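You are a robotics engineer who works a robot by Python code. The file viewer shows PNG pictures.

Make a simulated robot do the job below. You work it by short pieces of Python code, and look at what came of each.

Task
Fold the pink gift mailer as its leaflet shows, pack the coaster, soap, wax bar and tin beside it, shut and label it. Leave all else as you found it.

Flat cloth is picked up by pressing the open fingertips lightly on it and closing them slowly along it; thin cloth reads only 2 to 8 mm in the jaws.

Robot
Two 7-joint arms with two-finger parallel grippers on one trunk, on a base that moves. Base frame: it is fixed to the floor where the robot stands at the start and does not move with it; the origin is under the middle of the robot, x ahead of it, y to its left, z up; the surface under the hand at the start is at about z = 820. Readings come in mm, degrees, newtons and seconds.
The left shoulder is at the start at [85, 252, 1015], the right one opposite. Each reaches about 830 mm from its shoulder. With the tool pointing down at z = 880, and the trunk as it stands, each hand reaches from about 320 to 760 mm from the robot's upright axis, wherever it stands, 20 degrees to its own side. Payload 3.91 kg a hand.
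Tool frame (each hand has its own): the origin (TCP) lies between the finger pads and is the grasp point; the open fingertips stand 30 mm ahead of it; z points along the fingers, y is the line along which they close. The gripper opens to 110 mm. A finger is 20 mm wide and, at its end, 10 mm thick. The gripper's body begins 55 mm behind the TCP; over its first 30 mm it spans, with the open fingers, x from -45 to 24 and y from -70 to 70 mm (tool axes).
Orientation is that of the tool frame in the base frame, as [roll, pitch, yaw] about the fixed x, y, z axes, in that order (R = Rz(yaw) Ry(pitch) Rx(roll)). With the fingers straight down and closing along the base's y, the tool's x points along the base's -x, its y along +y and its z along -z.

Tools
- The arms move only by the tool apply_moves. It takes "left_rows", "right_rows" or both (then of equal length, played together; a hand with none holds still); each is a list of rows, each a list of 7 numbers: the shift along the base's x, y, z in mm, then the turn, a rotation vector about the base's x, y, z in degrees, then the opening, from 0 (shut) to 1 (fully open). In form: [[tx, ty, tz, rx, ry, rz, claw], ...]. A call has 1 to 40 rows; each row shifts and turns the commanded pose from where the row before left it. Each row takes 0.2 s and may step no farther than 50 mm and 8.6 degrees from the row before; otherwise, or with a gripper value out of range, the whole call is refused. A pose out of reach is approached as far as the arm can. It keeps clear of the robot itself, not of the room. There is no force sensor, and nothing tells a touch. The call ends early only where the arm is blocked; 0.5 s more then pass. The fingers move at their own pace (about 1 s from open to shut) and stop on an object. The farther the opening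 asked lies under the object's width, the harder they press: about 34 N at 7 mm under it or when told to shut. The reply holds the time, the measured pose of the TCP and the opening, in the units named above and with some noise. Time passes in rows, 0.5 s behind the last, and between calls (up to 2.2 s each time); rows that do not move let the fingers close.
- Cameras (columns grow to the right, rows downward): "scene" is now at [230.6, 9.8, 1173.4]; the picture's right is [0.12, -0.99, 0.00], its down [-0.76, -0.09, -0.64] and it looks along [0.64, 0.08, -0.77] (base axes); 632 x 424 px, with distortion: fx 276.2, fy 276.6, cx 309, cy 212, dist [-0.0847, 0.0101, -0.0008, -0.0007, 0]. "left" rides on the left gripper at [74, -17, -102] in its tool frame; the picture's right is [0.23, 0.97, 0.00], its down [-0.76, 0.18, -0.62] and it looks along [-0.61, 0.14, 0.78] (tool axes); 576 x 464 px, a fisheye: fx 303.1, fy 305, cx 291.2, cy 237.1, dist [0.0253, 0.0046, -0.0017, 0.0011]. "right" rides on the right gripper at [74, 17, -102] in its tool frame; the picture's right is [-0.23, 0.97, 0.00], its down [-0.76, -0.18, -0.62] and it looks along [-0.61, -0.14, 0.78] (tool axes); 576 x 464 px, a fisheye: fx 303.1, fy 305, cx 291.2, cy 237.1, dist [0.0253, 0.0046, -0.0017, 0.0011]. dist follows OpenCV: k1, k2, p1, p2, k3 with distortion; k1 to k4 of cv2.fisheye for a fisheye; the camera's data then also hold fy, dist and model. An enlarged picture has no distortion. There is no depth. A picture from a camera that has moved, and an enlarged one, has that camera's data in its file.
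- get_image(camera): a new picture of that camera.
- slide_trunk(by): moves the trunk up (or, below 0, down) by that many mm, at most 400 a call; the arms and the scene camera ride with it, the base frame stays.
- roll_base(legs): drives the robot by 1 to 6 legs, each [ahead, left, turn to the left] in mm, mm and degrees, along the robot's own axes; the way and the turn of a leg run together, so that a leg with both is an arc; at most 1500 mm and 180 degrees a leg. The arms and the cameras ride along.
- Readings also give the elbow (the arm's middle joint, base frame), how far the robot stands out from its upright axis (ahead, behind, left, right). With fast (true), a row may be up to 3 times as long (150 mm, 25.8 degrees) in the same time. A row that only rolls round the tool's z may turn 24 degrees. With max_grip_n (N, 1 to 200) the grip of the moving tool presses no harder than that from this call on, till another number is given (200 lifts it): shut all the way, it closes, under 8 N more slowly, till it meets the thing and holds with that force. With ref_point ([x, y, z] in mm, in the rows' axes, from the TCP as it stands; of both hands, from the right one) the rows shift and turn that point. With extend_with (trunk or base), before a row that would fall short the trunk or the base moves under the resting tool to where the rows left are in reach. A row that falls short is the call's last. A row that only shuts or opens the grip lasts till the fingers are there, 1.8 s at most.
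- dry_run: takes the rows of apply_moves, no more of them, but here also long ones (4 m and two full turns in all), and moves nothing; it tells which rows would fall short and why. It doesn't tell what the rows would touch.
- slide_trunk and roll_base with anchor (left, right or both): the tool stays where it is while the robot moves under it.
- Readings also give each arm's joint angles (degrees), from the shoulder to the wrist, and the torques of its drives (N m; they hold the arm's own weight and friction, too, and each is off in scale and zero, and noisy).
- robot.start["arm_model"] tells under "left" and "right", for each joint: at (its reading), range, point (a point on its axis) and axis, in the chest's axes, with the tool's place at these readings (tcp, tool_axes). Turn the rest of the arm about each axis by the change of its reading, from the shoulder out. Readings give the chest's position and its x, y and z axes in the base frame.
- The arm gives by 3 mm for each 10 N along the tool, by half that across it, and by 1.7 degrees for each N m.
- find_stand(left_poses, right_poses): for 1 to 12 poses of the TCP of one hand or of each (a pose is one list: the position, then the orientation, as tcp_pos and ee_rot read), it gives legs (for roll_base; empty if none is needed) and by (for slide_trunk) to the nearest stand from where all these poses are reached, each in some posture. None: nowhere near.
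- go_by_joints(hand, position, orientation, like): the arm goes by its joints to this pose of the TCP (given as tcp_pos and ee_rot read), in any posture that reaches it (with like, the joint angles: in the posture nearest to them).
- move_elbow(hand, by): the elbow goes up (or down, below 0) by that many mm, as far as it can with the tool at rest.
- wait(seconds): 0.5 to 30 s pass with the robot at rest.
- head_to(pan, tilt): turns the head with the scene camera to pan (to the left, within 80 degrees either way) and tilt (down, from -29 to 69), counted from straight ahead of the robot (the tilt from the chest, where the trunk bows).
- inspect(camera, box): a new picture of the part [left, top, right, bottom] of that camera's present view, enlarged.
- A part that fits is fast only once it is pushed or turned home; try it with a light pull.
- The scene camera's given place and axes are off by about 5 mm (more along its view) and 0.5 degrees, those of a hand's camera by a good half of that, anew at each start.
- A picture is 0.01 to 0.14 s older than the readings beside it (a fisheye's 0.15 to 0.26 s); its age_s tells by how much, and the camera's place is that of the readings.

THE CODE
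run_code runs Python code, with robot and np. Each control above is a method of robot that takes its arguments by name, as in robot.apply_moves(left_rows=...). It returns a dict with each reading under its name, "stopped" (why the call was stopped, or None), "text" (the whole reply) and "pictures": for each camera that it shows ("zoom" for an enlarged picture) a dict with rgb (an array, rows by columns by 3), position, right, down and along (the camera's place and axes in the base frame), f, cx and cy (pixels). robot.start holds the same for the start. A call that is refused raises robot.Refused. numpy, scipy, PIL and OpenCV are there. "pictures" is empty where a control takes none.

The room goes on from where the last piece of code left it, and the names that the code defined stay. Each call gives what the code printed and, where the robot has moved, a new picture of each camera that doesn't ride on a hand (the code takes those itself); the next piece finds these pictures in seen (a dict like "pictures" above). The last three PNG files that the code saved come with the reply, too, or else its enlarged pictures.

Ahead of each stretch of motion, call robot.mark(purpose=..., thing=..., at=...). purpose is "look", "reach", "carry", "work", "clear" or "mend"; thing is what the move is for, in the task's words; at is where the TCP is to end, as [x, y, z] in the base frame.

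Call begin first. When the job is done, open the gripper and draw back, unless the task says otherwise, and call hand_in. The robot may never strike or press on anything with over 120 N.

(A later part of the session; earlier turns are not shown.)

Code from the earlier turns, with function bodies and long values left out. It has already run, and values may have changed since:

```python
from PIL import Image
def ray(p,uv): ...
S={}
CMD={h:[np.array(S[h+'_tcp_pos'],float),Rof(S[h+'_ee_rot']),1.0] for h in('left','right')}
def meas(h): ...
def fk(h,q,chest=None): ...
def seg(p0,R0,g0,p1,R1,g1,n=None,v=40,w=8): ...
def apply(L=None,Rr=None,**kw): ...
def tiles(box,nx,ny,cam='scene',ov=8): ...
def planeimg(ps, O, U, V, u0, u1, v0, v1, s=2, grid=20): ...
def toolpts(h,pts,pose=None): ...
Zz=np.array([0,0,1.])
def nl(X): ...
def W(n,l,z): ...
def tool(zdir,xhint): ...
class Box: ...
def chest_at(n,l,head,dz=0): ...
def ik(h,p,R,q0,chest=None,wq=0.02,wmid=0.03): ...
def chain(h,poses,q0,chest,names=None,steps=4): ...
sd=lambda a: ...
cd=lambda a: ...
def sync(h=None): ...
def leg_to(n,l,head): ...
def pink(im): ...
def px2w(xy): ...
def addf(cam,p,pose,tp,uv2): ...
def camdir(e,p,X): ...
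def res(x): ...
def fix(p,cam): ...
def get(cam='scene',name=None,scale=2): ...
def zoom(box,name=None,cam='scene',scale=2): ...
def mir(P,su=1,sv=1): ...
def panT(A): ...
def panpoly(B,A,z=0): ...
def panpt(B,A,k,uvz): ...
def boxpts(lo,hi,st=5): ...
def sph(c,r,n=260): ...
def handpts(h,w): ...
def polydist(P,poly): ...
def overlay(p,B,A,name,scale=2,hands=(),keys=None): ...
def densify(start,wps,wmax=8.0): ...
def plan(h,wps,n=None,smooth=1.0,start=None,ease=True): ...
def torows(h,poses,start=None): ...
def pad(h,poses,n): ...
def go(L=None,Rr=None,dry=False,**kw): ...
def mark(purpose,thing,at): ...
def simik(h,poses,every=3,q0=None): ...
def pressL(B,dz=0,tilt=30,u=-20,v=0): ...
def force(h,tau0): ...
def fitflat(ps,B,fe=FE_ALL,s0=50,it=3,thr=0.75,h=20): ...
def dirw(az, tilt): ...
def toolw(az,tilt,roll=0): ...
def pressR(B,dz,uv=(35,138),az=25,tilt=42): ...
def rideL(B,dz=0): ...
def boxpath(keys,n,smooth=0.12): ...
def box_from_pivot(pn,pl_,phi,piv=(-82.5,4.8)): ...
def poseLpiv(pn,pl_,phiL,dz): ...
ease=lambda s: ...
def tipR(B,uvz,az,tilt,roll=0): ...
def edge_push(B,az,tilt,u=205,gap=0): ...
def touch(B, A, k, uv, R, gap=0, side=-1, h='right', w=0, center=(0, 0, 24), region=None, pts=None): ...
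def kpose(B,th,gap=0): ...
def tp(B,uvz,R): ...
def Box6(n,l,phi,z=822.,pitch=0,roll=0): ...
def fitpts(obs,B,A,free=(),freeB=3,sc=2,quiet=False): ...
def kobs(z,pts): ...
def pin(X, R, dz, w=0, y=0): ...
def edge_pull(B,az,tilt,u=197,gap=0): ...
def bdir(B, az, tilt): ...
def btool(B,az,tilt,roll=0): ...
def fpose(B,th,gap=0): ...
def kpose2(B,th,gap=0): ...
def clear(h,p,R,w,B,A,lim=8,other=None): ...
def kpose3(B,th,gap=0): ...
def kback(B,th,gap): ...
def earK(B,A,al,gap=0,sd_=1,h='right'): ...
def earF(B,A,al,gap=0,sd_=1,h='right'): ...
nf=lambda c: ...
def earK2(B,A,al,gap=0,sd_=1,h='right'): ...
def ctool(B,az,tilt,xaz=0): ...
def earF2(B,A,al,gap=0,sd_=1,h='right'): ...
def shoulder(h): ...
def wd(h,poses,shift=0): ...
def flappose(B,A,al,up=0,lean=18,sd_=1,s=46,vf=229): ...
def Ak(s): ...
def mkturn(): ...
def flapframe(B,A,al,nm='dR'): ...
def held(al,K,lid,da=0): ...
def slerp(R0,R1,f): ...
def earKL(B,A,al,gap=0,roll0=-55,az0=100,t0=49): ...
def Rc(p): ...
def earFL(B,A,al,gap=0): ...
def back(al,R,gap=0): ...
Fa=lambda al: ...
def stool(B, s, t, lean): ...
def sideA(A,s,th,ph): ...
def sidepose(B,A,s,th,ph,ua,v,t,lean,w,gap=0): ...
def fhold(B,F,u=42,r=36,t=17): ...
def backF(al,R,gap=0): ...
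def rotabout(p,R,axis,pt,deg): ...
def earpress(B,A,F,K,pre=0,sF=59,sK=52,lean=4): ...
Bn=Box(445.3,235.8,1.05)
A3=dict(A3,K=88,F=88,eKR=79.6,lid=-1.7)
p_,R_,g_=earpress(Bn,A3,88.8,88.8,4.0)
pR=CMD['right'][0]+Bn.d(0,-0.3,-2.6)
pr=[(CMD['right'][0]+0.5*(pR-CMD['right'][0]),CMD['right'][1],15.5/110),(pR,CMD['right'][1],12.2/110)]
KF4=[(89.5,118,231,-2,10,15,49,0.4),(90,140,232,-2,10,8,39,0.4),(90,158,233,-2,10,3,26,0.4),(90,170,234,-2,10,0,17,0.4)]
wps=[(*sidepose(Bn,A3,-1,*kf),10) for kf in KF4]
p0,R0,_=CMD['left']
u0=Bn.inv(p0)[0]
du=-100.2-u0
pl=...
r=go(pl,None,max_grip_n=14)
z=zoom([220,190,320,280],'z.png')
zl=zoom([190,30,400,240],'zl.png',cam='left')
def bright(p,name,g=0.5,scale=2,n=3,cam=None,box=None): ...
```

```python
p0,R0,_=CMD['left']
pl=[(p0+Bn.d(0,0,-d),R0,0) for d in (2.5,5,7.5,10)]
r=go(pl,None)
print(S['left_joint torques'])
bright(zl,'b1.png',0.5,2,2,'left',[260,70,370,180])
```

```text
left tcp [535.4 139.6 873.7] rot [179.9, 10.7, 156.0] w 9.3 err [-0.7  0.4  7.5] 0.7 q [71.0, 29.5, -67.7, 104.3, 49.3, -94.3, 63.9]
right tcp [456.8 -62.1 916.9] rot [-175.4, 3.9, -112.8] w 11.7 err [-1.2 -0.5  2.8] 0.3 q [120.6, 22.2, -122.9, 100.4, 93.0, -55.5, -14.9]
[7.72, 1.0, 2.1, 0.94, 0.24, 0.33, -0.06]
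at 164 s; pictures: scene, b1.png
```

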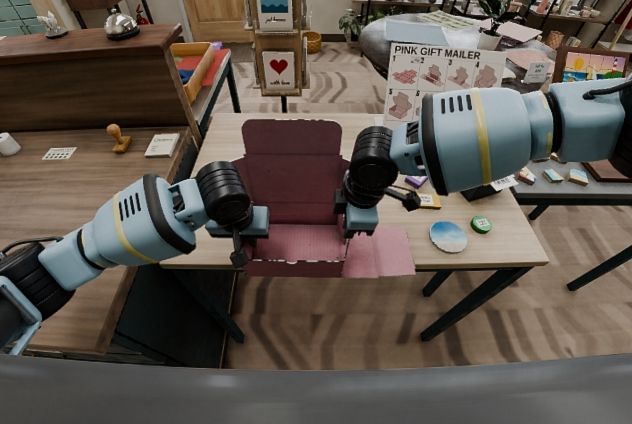

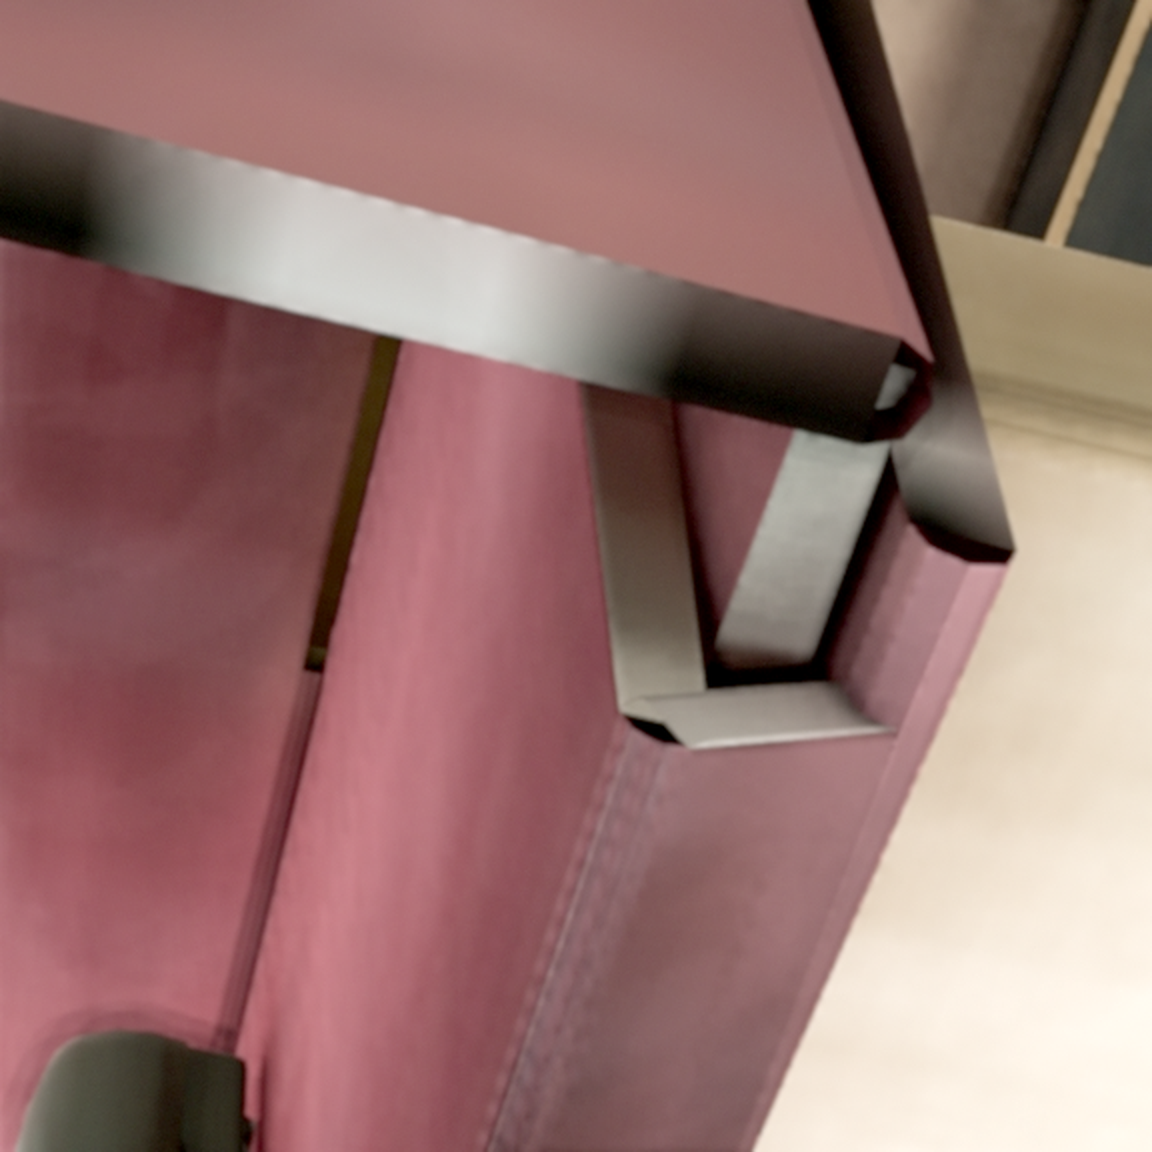

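```python
zl=zoom([260,70,370,180],None,cam='left')
def onplane(p,px,O,N,sc=2):
    d=ray(p,(np.array(px,float)+0.5)/sc-0.5); t=((O-p['position'])@N)/(d@N); return p['position']+t[:,None]*d
print('cam',Bn.inv(zl['position']).round(1))
pts={'ridge top in':(690,748),'ridge top out':(895,732),'ridge bot in':(640,700),'ridge bot out':(830,682),'inner top in':(622,712),'inner top out':(705,688),'inner low in':(583,385),'inner low out':(672,400)}
for v0 in (-64,-66,-68):
    print(v0,{k:Bn.inv(onplane(zl,[q],Bn.p(0,v0,0),Bn.V)[0])[[0,2]].round(1).tolist() for k,q in pts.items()})
pts={'outer top out':(1014,550),'outer top in':(912,520),'outer crest':(965,562),'F top l':(0,100),'F top r':(900,338)}
for v0 in (-70,-72): print(v0,{k:Bn.inv(onplane(zl,[q],Bn.p(0,v0,0),Bn.V)[0])[[0,2]].round(1).tolist() for k,q in pts.items()})
print('floor',Bn.inv(onplane(zl,[(402,340),(331,630),(322,670),(240,1030),(375,337),(305,668)],Bn.p(0,0,0),Zz)).round(1))
bright(z,'b2.png',0.5,2,4,'scene',[240,238,275,266])
bright(zl,'b1.png',0.45,2,4,'left',[262,85,322,175])
```

```text
cam [-83.2 -93.2 136.6]
-64 {'ridge top in': [-95.7, 82.3], 'ridge top out': [-100.8, 79.5], 'ridge bot in': [-94.7, 80.7], 'ridge bot out': [-99.4, 77.9], 'inner top in': [-94.2, 81.4], 'inner top out': [-96.3, 79.5], 'inner low in': [-93.7, 65.2], 'inner low out': [-96.2, 64.7]}
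-66 {'ridge top in': [-94.9, 86.0], 'ridge top out': [-99.6, 83.4], 'ridge bot in': [-93.9, 84.5], 'ridge bot out': [-98.3, 81.9], 'inner top in': [-93.5, 85.2], 'inner top out': [-95.4, 83.4], 'inner low in': [-93.0, 70.1], 'inner low out': [-95.3, 69.7]}
-68 {'ridge top in': [-94.0, 89.7], 'ridge top out': [-98.4, 87.3], 'ridge bot in': [-93.1, 88.4], 'ridge bot out': [-97.2, 85.9], 'inner top in': [-92.7, 89.0], 'inner top out': [-94.5, 87.3], 'inner low in': [-92.3, 75.0], 'inner low out': [-94.4, 74.6]}
-70 {'outer top out': [-100.7, 82.6], 'outer top in': [-98.5, 82.4], 'outer crest': [-99.5, 83.7], 'F top l': [-78.5, 72.7], 'F top r': [-99.3, 73.3]}
-72 {'outer top out': [-99.2, 87.3], 'outer top in': [-97.2, 87.1], 'outer crest': [-98.1, 88.3], 'F top l': [-78.9, 78.2], 'F top r': [-97.9, 78.7]}
floor [[-94.  -37.4   0. ]
 [-93.9 -21.7   0. ]
 [-93.9 -19.4   0. ]
 [-94.1   4.7   0. ]
 [-92.7 -37.2   0. ]
 [-93.  -19.3   0. ]]
at 164 s; pictures: b2.png, b1.png
```

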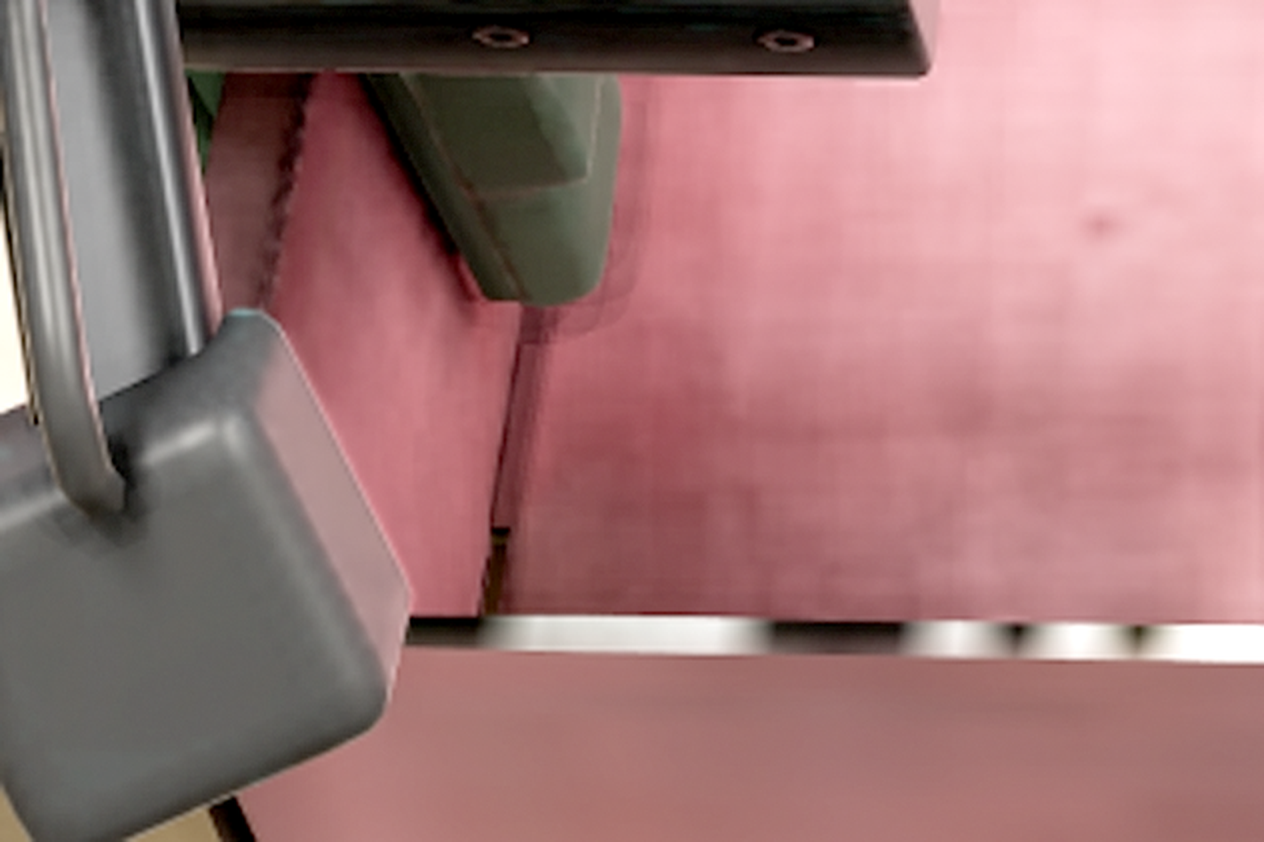

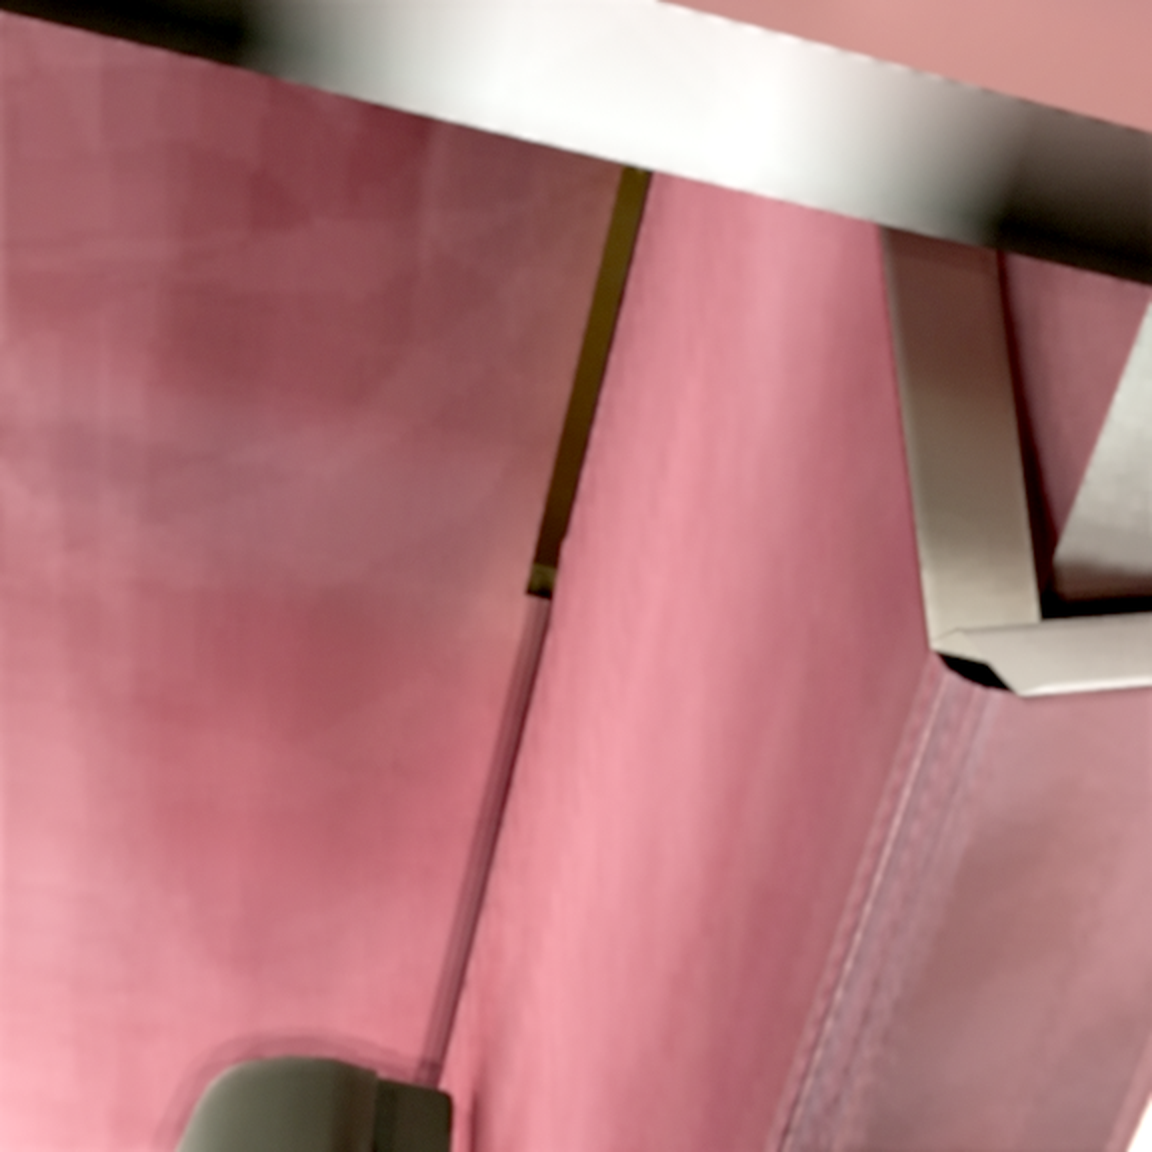

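```python
pm,Rm=meas('left'); tip=Bn.inv(pm+30*Rm[:,2]); tipc=Bn.inv(CMD['left'][0]+30*CMD['left'][1][:,2]); print(tip.round(1),tipc.round(1))
pl=[(*tp(Bn,(tipc[0],tipc[1],zz),stool(Bn,-1,t_,0)),0) for zz,t_ in [(12,13),(9,16.5),(6,20),(3,21),(0,21),(-2.5,21)]]
print(robot.dry_run(left_rows=torows('left',pl))['text'])
mark('work','pink gift mailer: press the top of the left inner wall down',pl[-1][0])
r=go(pl,None)
pm,Rm=meas('left'); print(Bn.inv(pm+30*Rm[:,2]).round(1),S['left_joint torques'])
l0=get('left','l0.png')
z=zoom([200,150,360,290],'z.png')
```

```text
[-100.3   -2.1   22.2] [-100.2   -1.7   14.7]
every row is in reach
left tcp [532.5 140.1 859.9] rot [179.9, 21.1, 156.3] w 9.0 err [ 1.4 -1.4 12.4] 0.2 q [67.8, 32.0, -71.5, 109.9, 36.7, -88.7, 68.9]
right tcp [456.5 -62.  917.9] rot [-175.5, 3.9, -112.8] w 11.3 err [-1.5 -0.4  3.8] 0.2 q [120.1, 22.1, -123.0, 100.1, 93.0, -55.3, -15.1]
[-99.6   0.3   9.9] [0.4, 0.13, -2.23, 0.14, 1.62, 0.29, -0.07]
at 166 s; pictures: scene, l0.png, z.png
```

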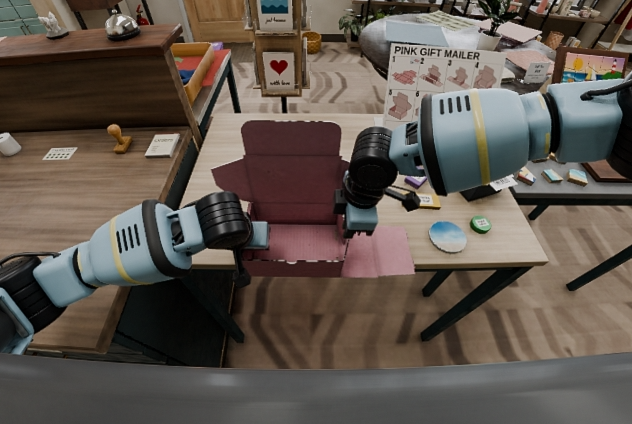

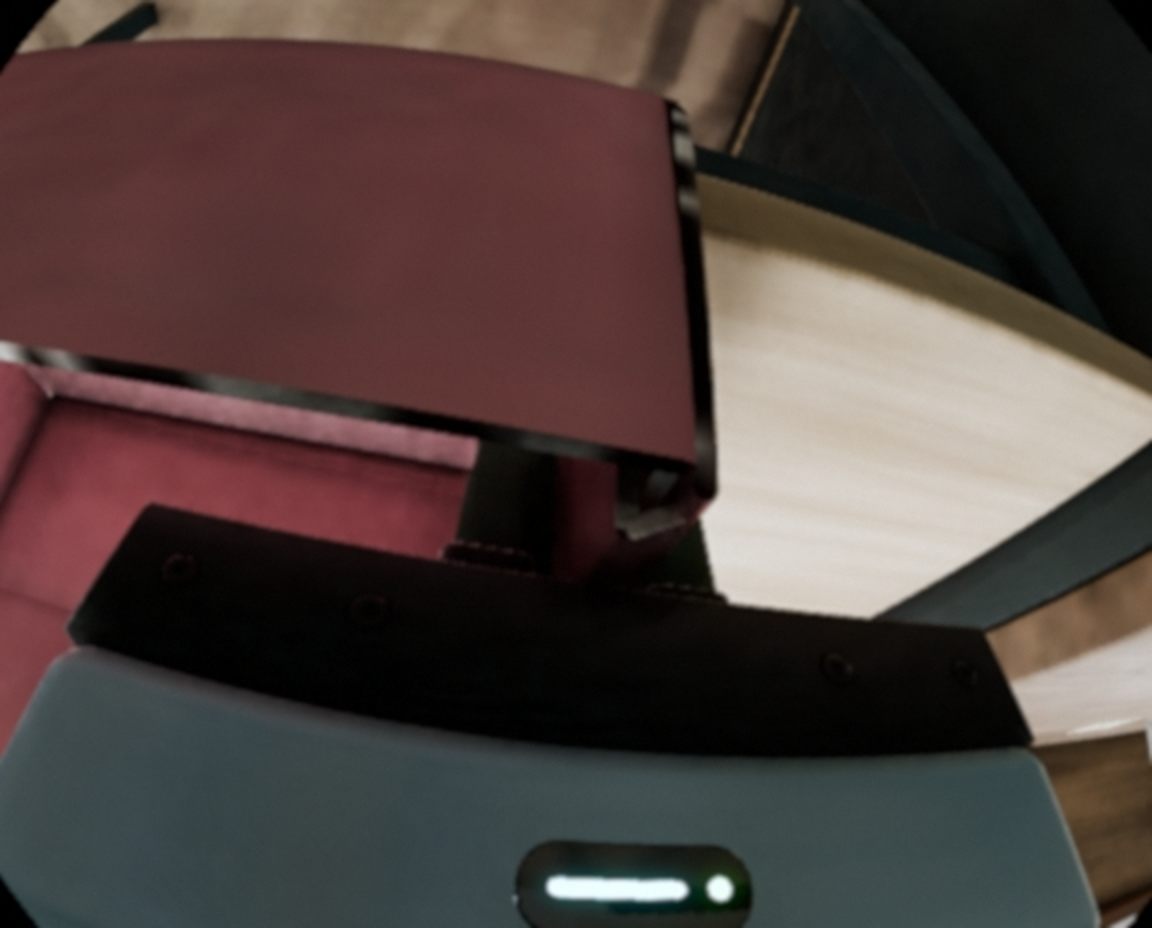

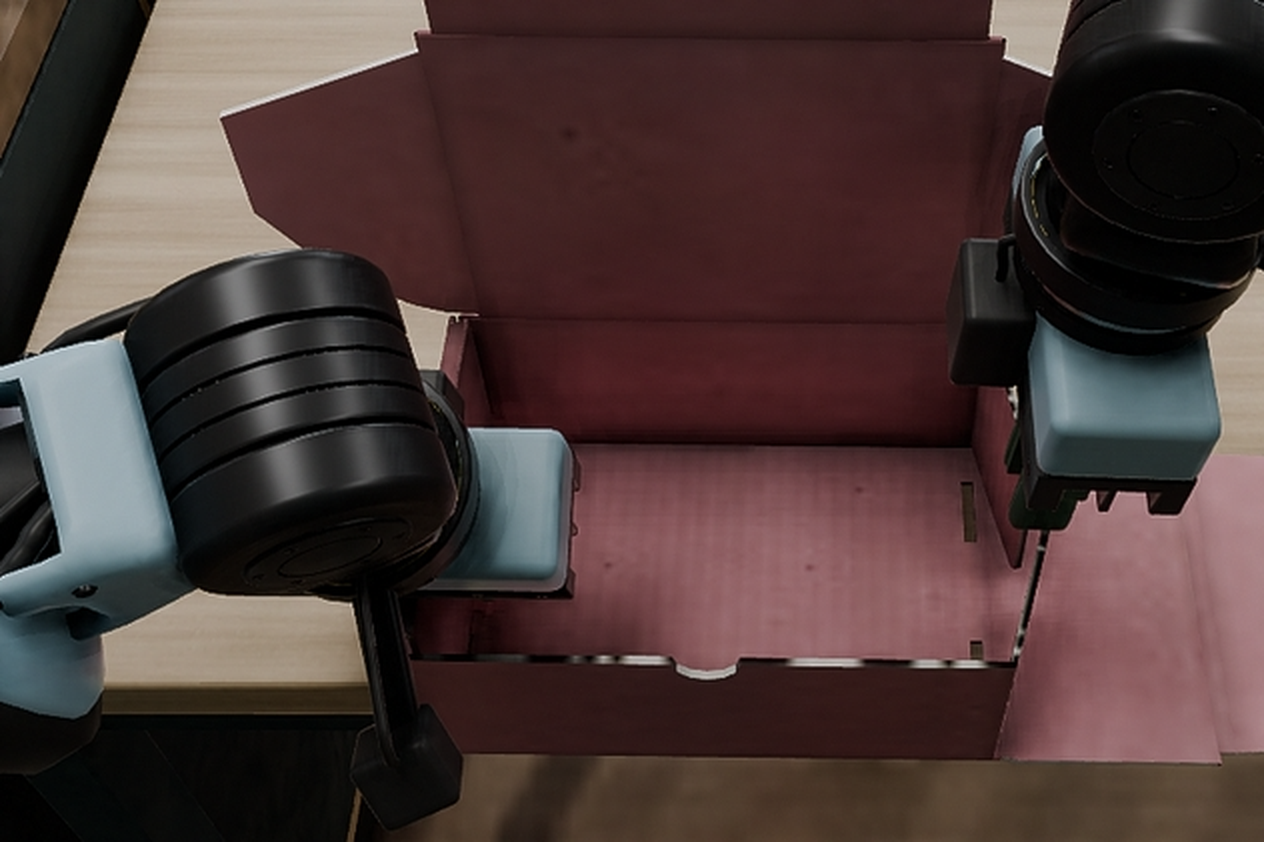

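```python
bx=[270,190,380,300]
zl=zoom(bx,None,cam='left'); bright(zl,'b1.png',0.45,2,4,'left',bx)
print('cam',Bn.inv(zl['position']).round(1))
pm,Rm=meas('left'); print('palm edge',Bn.inv(pm+Rm@[24,0,-55]).round(1),'tip corners',Bn.inv(pm+Rm@[10,0,30]).round(1))
bright(z,'b2.png',0.5,2,4,'scene',[228,235,278,275])
```

```text
cam [ -83.3 -111.9  105.2]
palm edge [-99.3 -52.7  80.6] tip corners [-99.6  -9.1   6.3]
at 166 s; pictures: b1.png, b2.png
```

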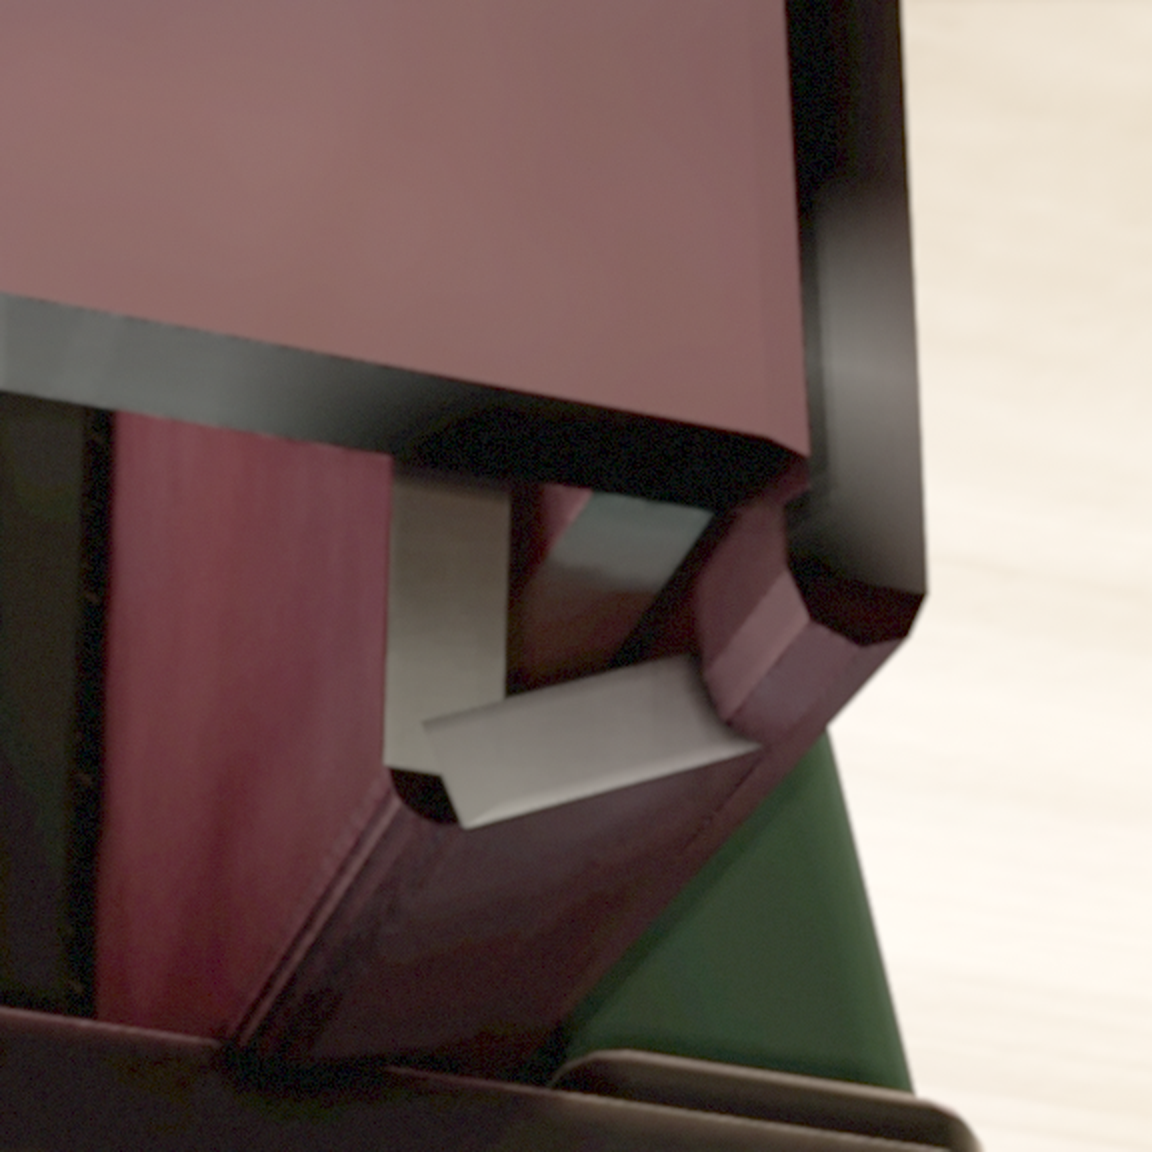

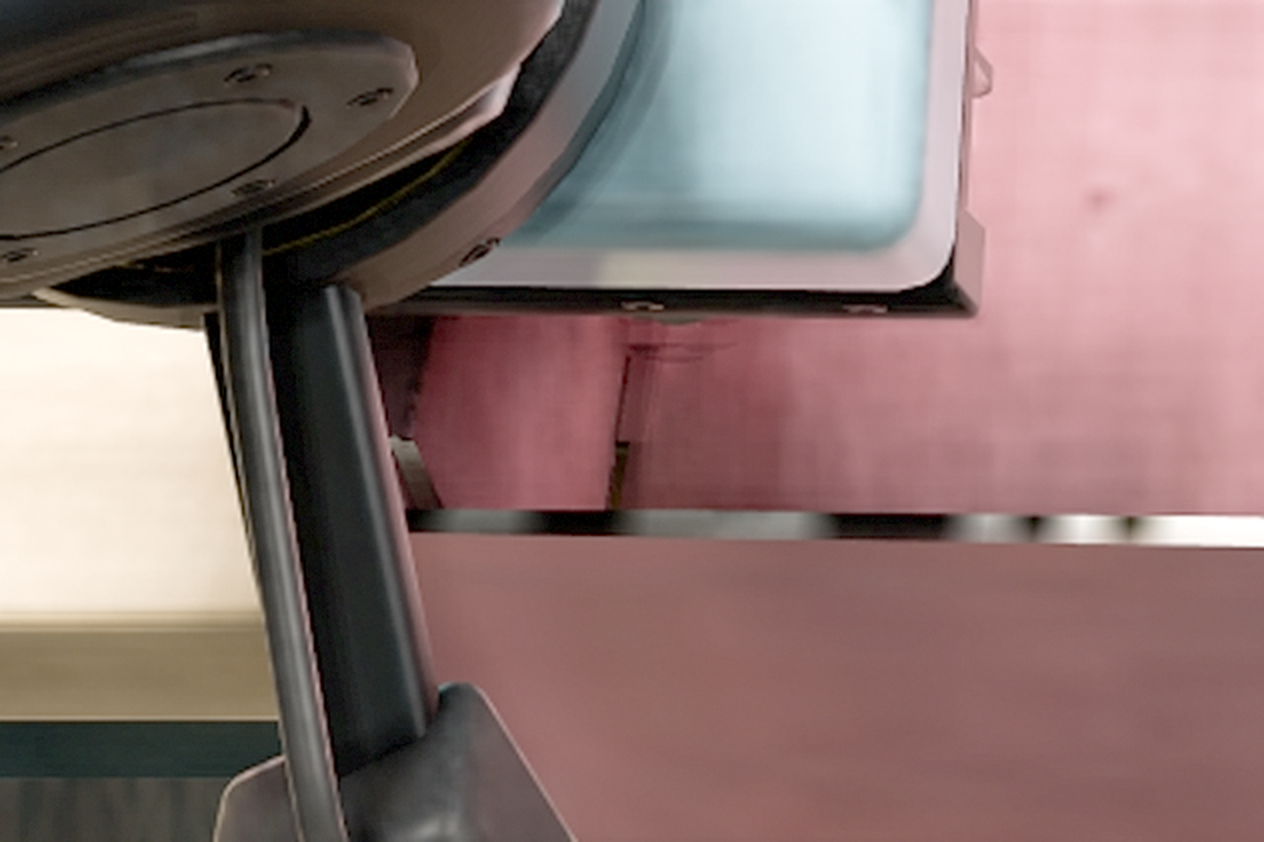

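```python
pl=[(*tp(Bn,(-100,-0.5,6),stool(Bn,-1,21,0)),0),(*tp(Bn,(-100,0,11),stool(Bn,-1,20,0)),12/110),(*tp(Bn,(-99,0,18),stool(Bn,-1,16,0)),20/110),(*tp(Bn,(-98.5,0,25),stool(Bn,-1,11,0)),22/110)]
mark('work','pink gift mailer: check that the left tabs hold',pl[-1][0])
r=go(pl,None)
l0=get('left','l0.png')
bright(zl,'b1.png',0.45,2,3,'left',[255,70,375,190])
bright(z,'b2.png',0.5,2,3,'scene',[228,225,288,280])
```

```text
left tcp [537.9 137.3 876.3] rot [-179.6, 10.8, 156.1] w 22.4 err [ 1.4  0.1 -0.1] 0.5 q [70.9, 29.7, -67.7, 104.5, 49.4, -93.7, 64.0]
right tcp [455.7 -63.  918.1] rot [-175.6, 3.9, -112.8] w 11.7 err [-2.3 -1.4  4. ] 0.2 q [120.2, 22.1, -123.0, 100.1, 93.0, -55.3, -15.1]
at 169 s; pictures: scene, l0.png, b1.png, b2.png
```

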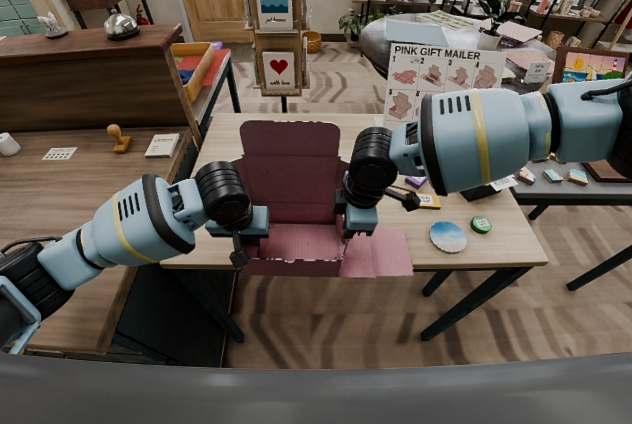

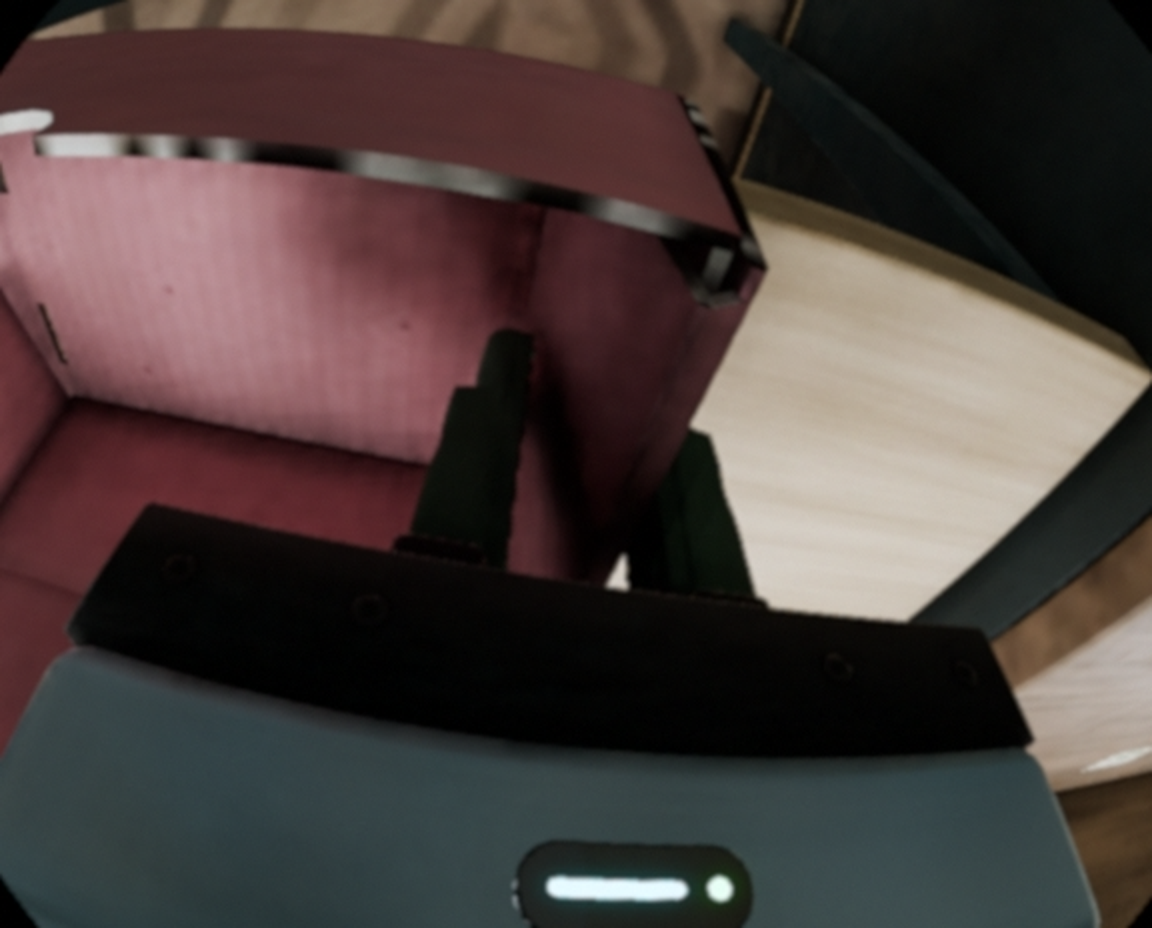

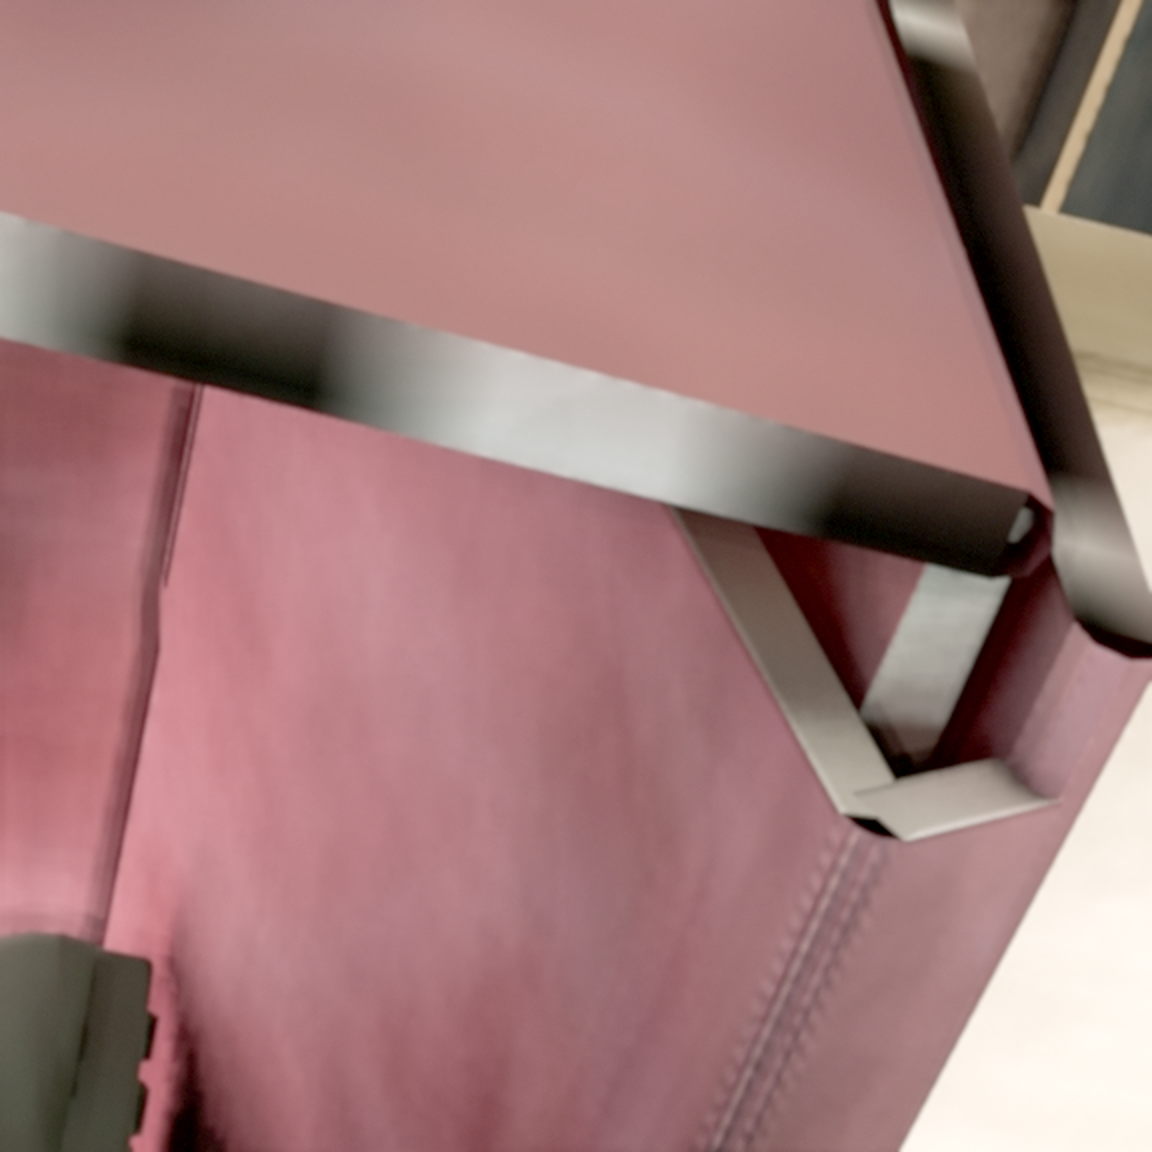

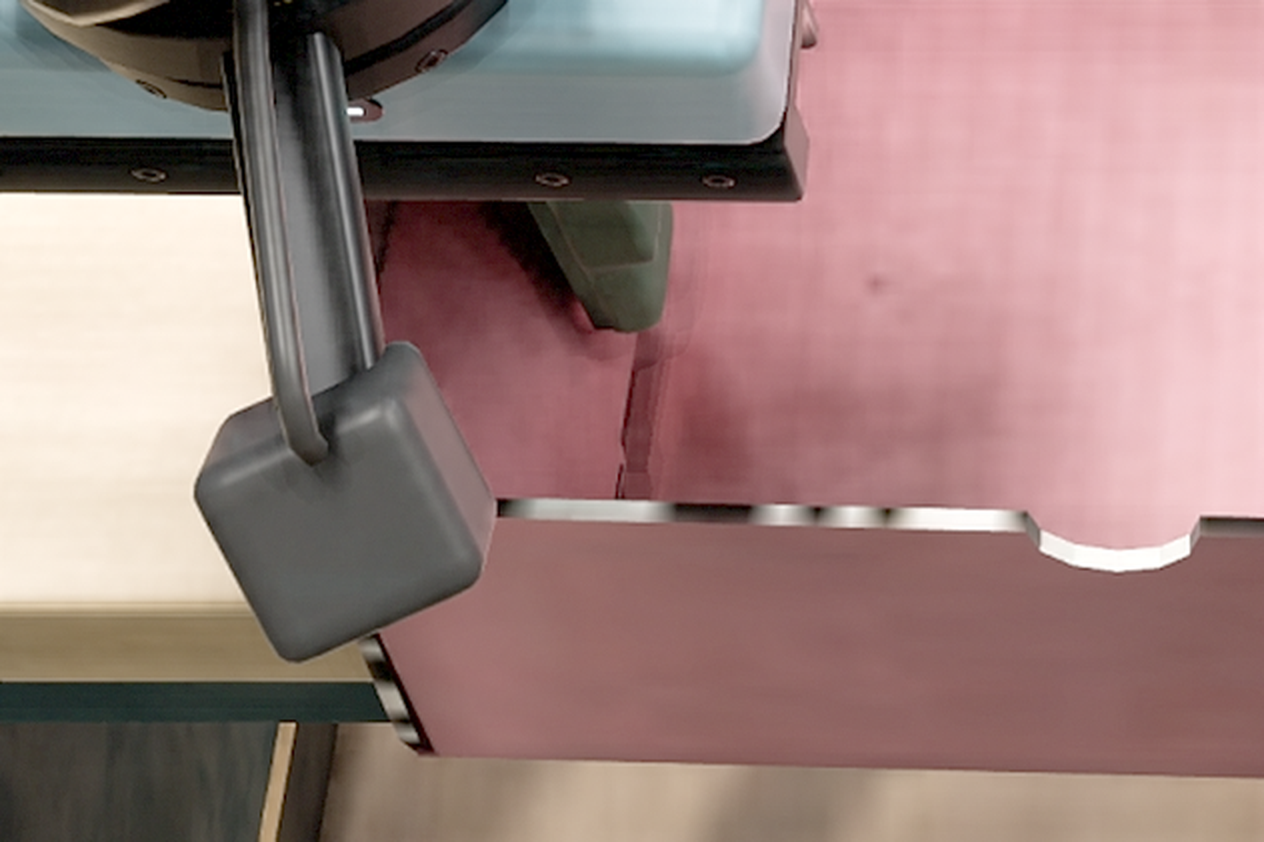

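```python
z=zoom([200,110,400,290],'z.png')
r0=get('right'); zr=zoom([150,90,480,260],'zr.png',cam='right')
pm,Rm=meas('right'); w=S['right_gripper_width']
print('R tips',Bn.inv(pm+Rm@[0,w/2+10,30]).round(1),Bn.inv(pm+Rm@[0,-w/2-10,30]).round(1))
```

```text
R tips [115.4 -12.2  65. ] [115.   19.4  67.5]
at 169 s; pictures: z.png, zr.png
```

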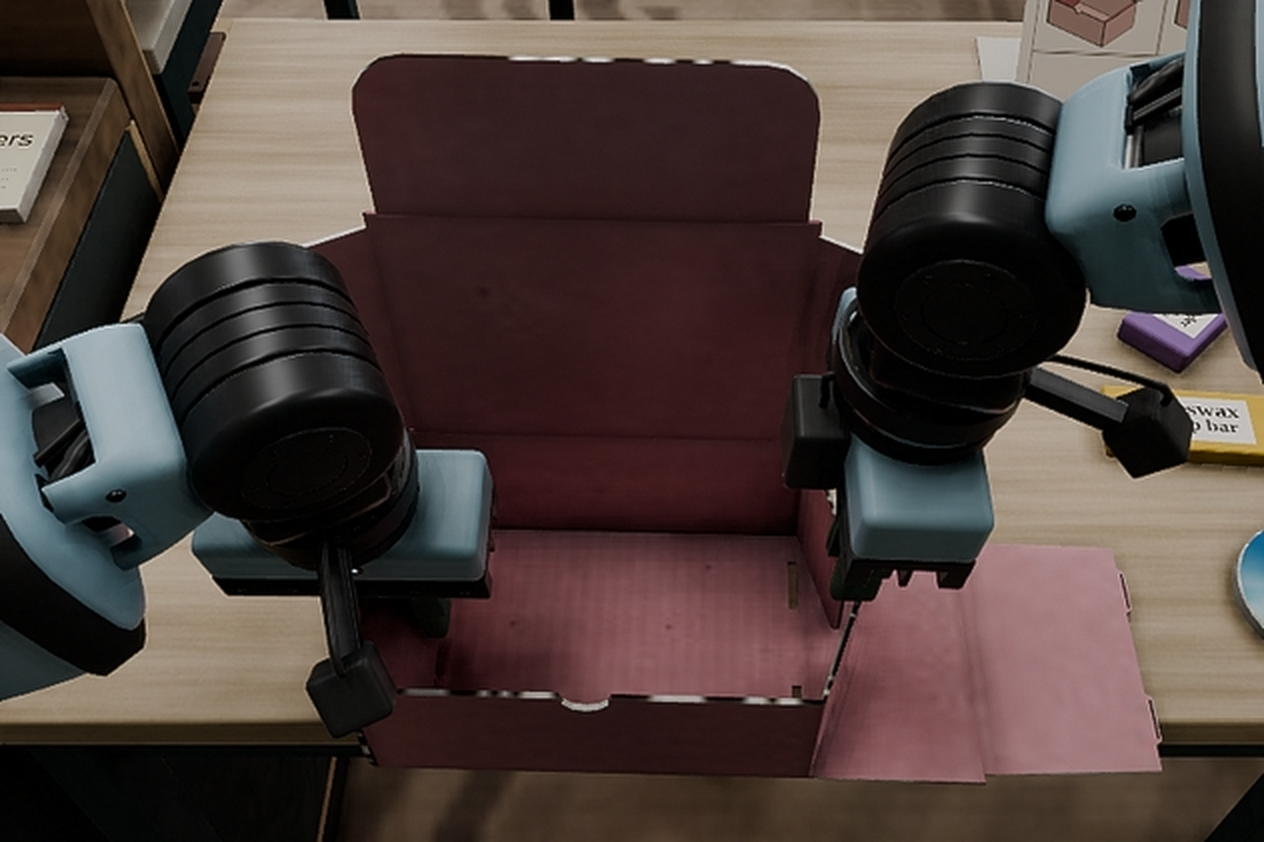

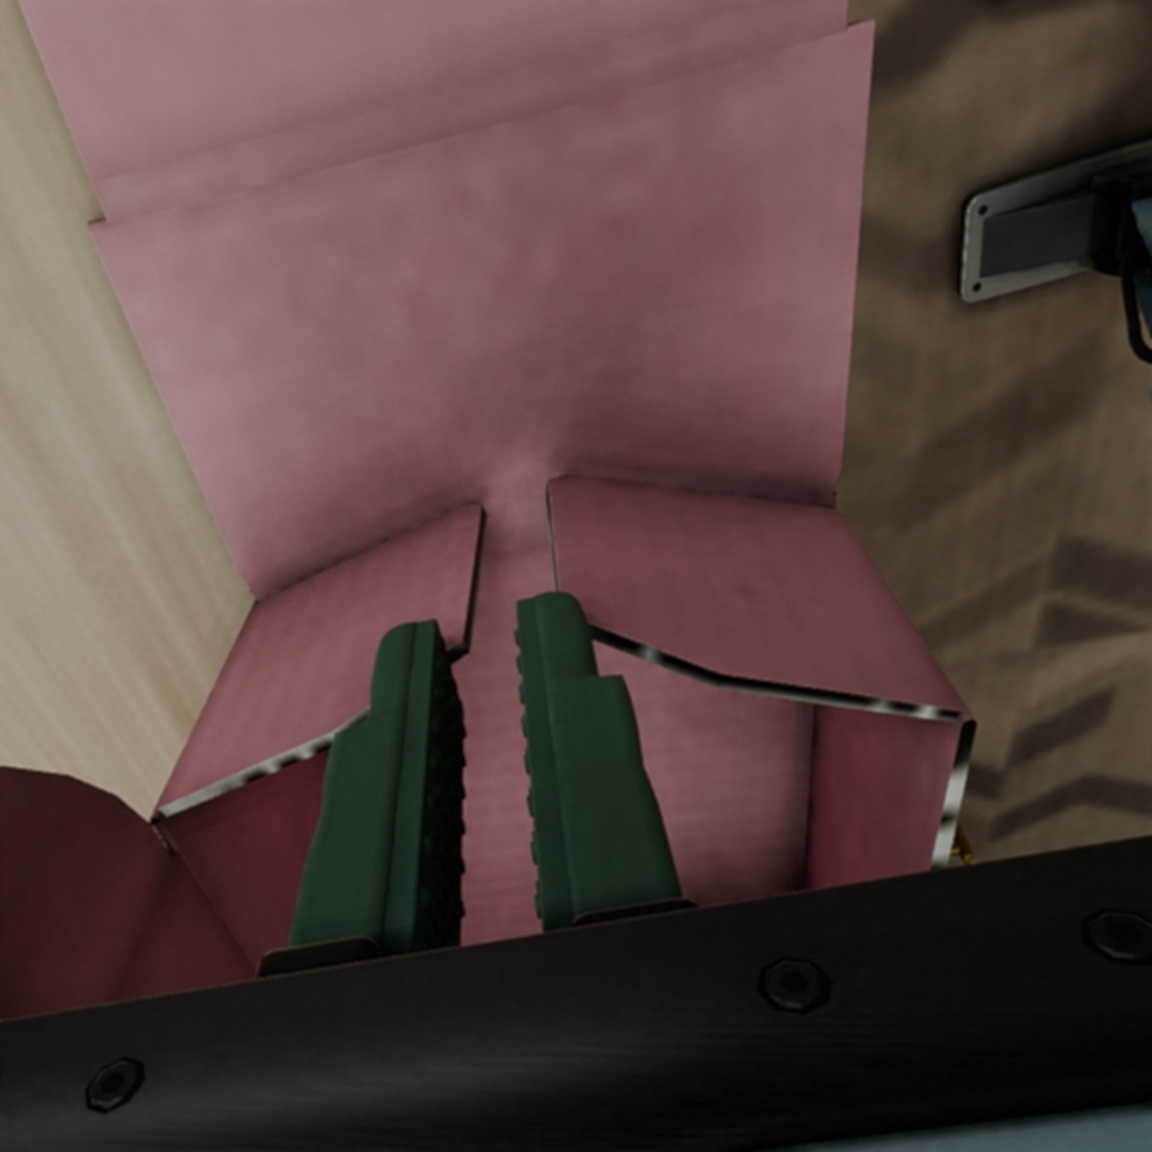

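```python
obs=kobs(z,[('F',(101,-148,-1),(825,702)),('base',(-102,-69,-2),(376,765)),('base',(101,68),(798,535)),('base',(102,-69,-2),(812,777)),
 ('base',(96.7,36),(792,585)),('lid',(-93,283.5),(363,213)),('lid',(93,283.5),(822,221)),('K',(93,148),(795,440)),('F',(0,-137,-1),(585,708)),
 ('iR',(266,-63.5),(1162,771)),('iR',(266,63.5),(1113,549)),('oR',(183,-70.5),(986,783))])
obs+=kobs(zr,[('F',(101,-148,-1),(968,722)),('K',(101,148,-1),(155,822)),('eKR',(165,130,-1),(466,650)),('eKR',(165,76,-1),(484,510)),('eFR',(165,-76,-1),(548,483)),('eFR',(140,-143,-1),(715,681)),('oR',(183,-70.5),(874,20)),('oR',(183,70.5),(89,223)),('oR',(103,70.5),(254,598)),('oR',(103,-70.5),(836,492))])
B6,A6=fitpts(obs,Bn,dict(A3,F=86,K=88),free=['F','K','lid','eKR','eFR'],freeB=3)
overlay(zr,B6,A6,'r0.png',hands=['right'])
zs=zoom([325,222,355,262],'zs.png')
```

```text
Box(446.7,238.8,1.65,822.0) pitch 0.0 roll 0.0 {'K': 90.2, 'lid': -2.0, 'F': 88.1, 'eFL': 87.0, 'eFR': 72.0, 'eKR': 76.4, 'eKL': 73.5, 'dR': 5.8, 'dL': 2.5} res [0.4 1.1 0.8 0.5 0.8 0.7 0.3 1.5 0.4 1.  1.3 0.3 0.7 0.9 0.1 0.8 0.4 0.5
 0.7 2.  3.1 1. ]
at 169 s; pictures: r0.png, zs.png
```

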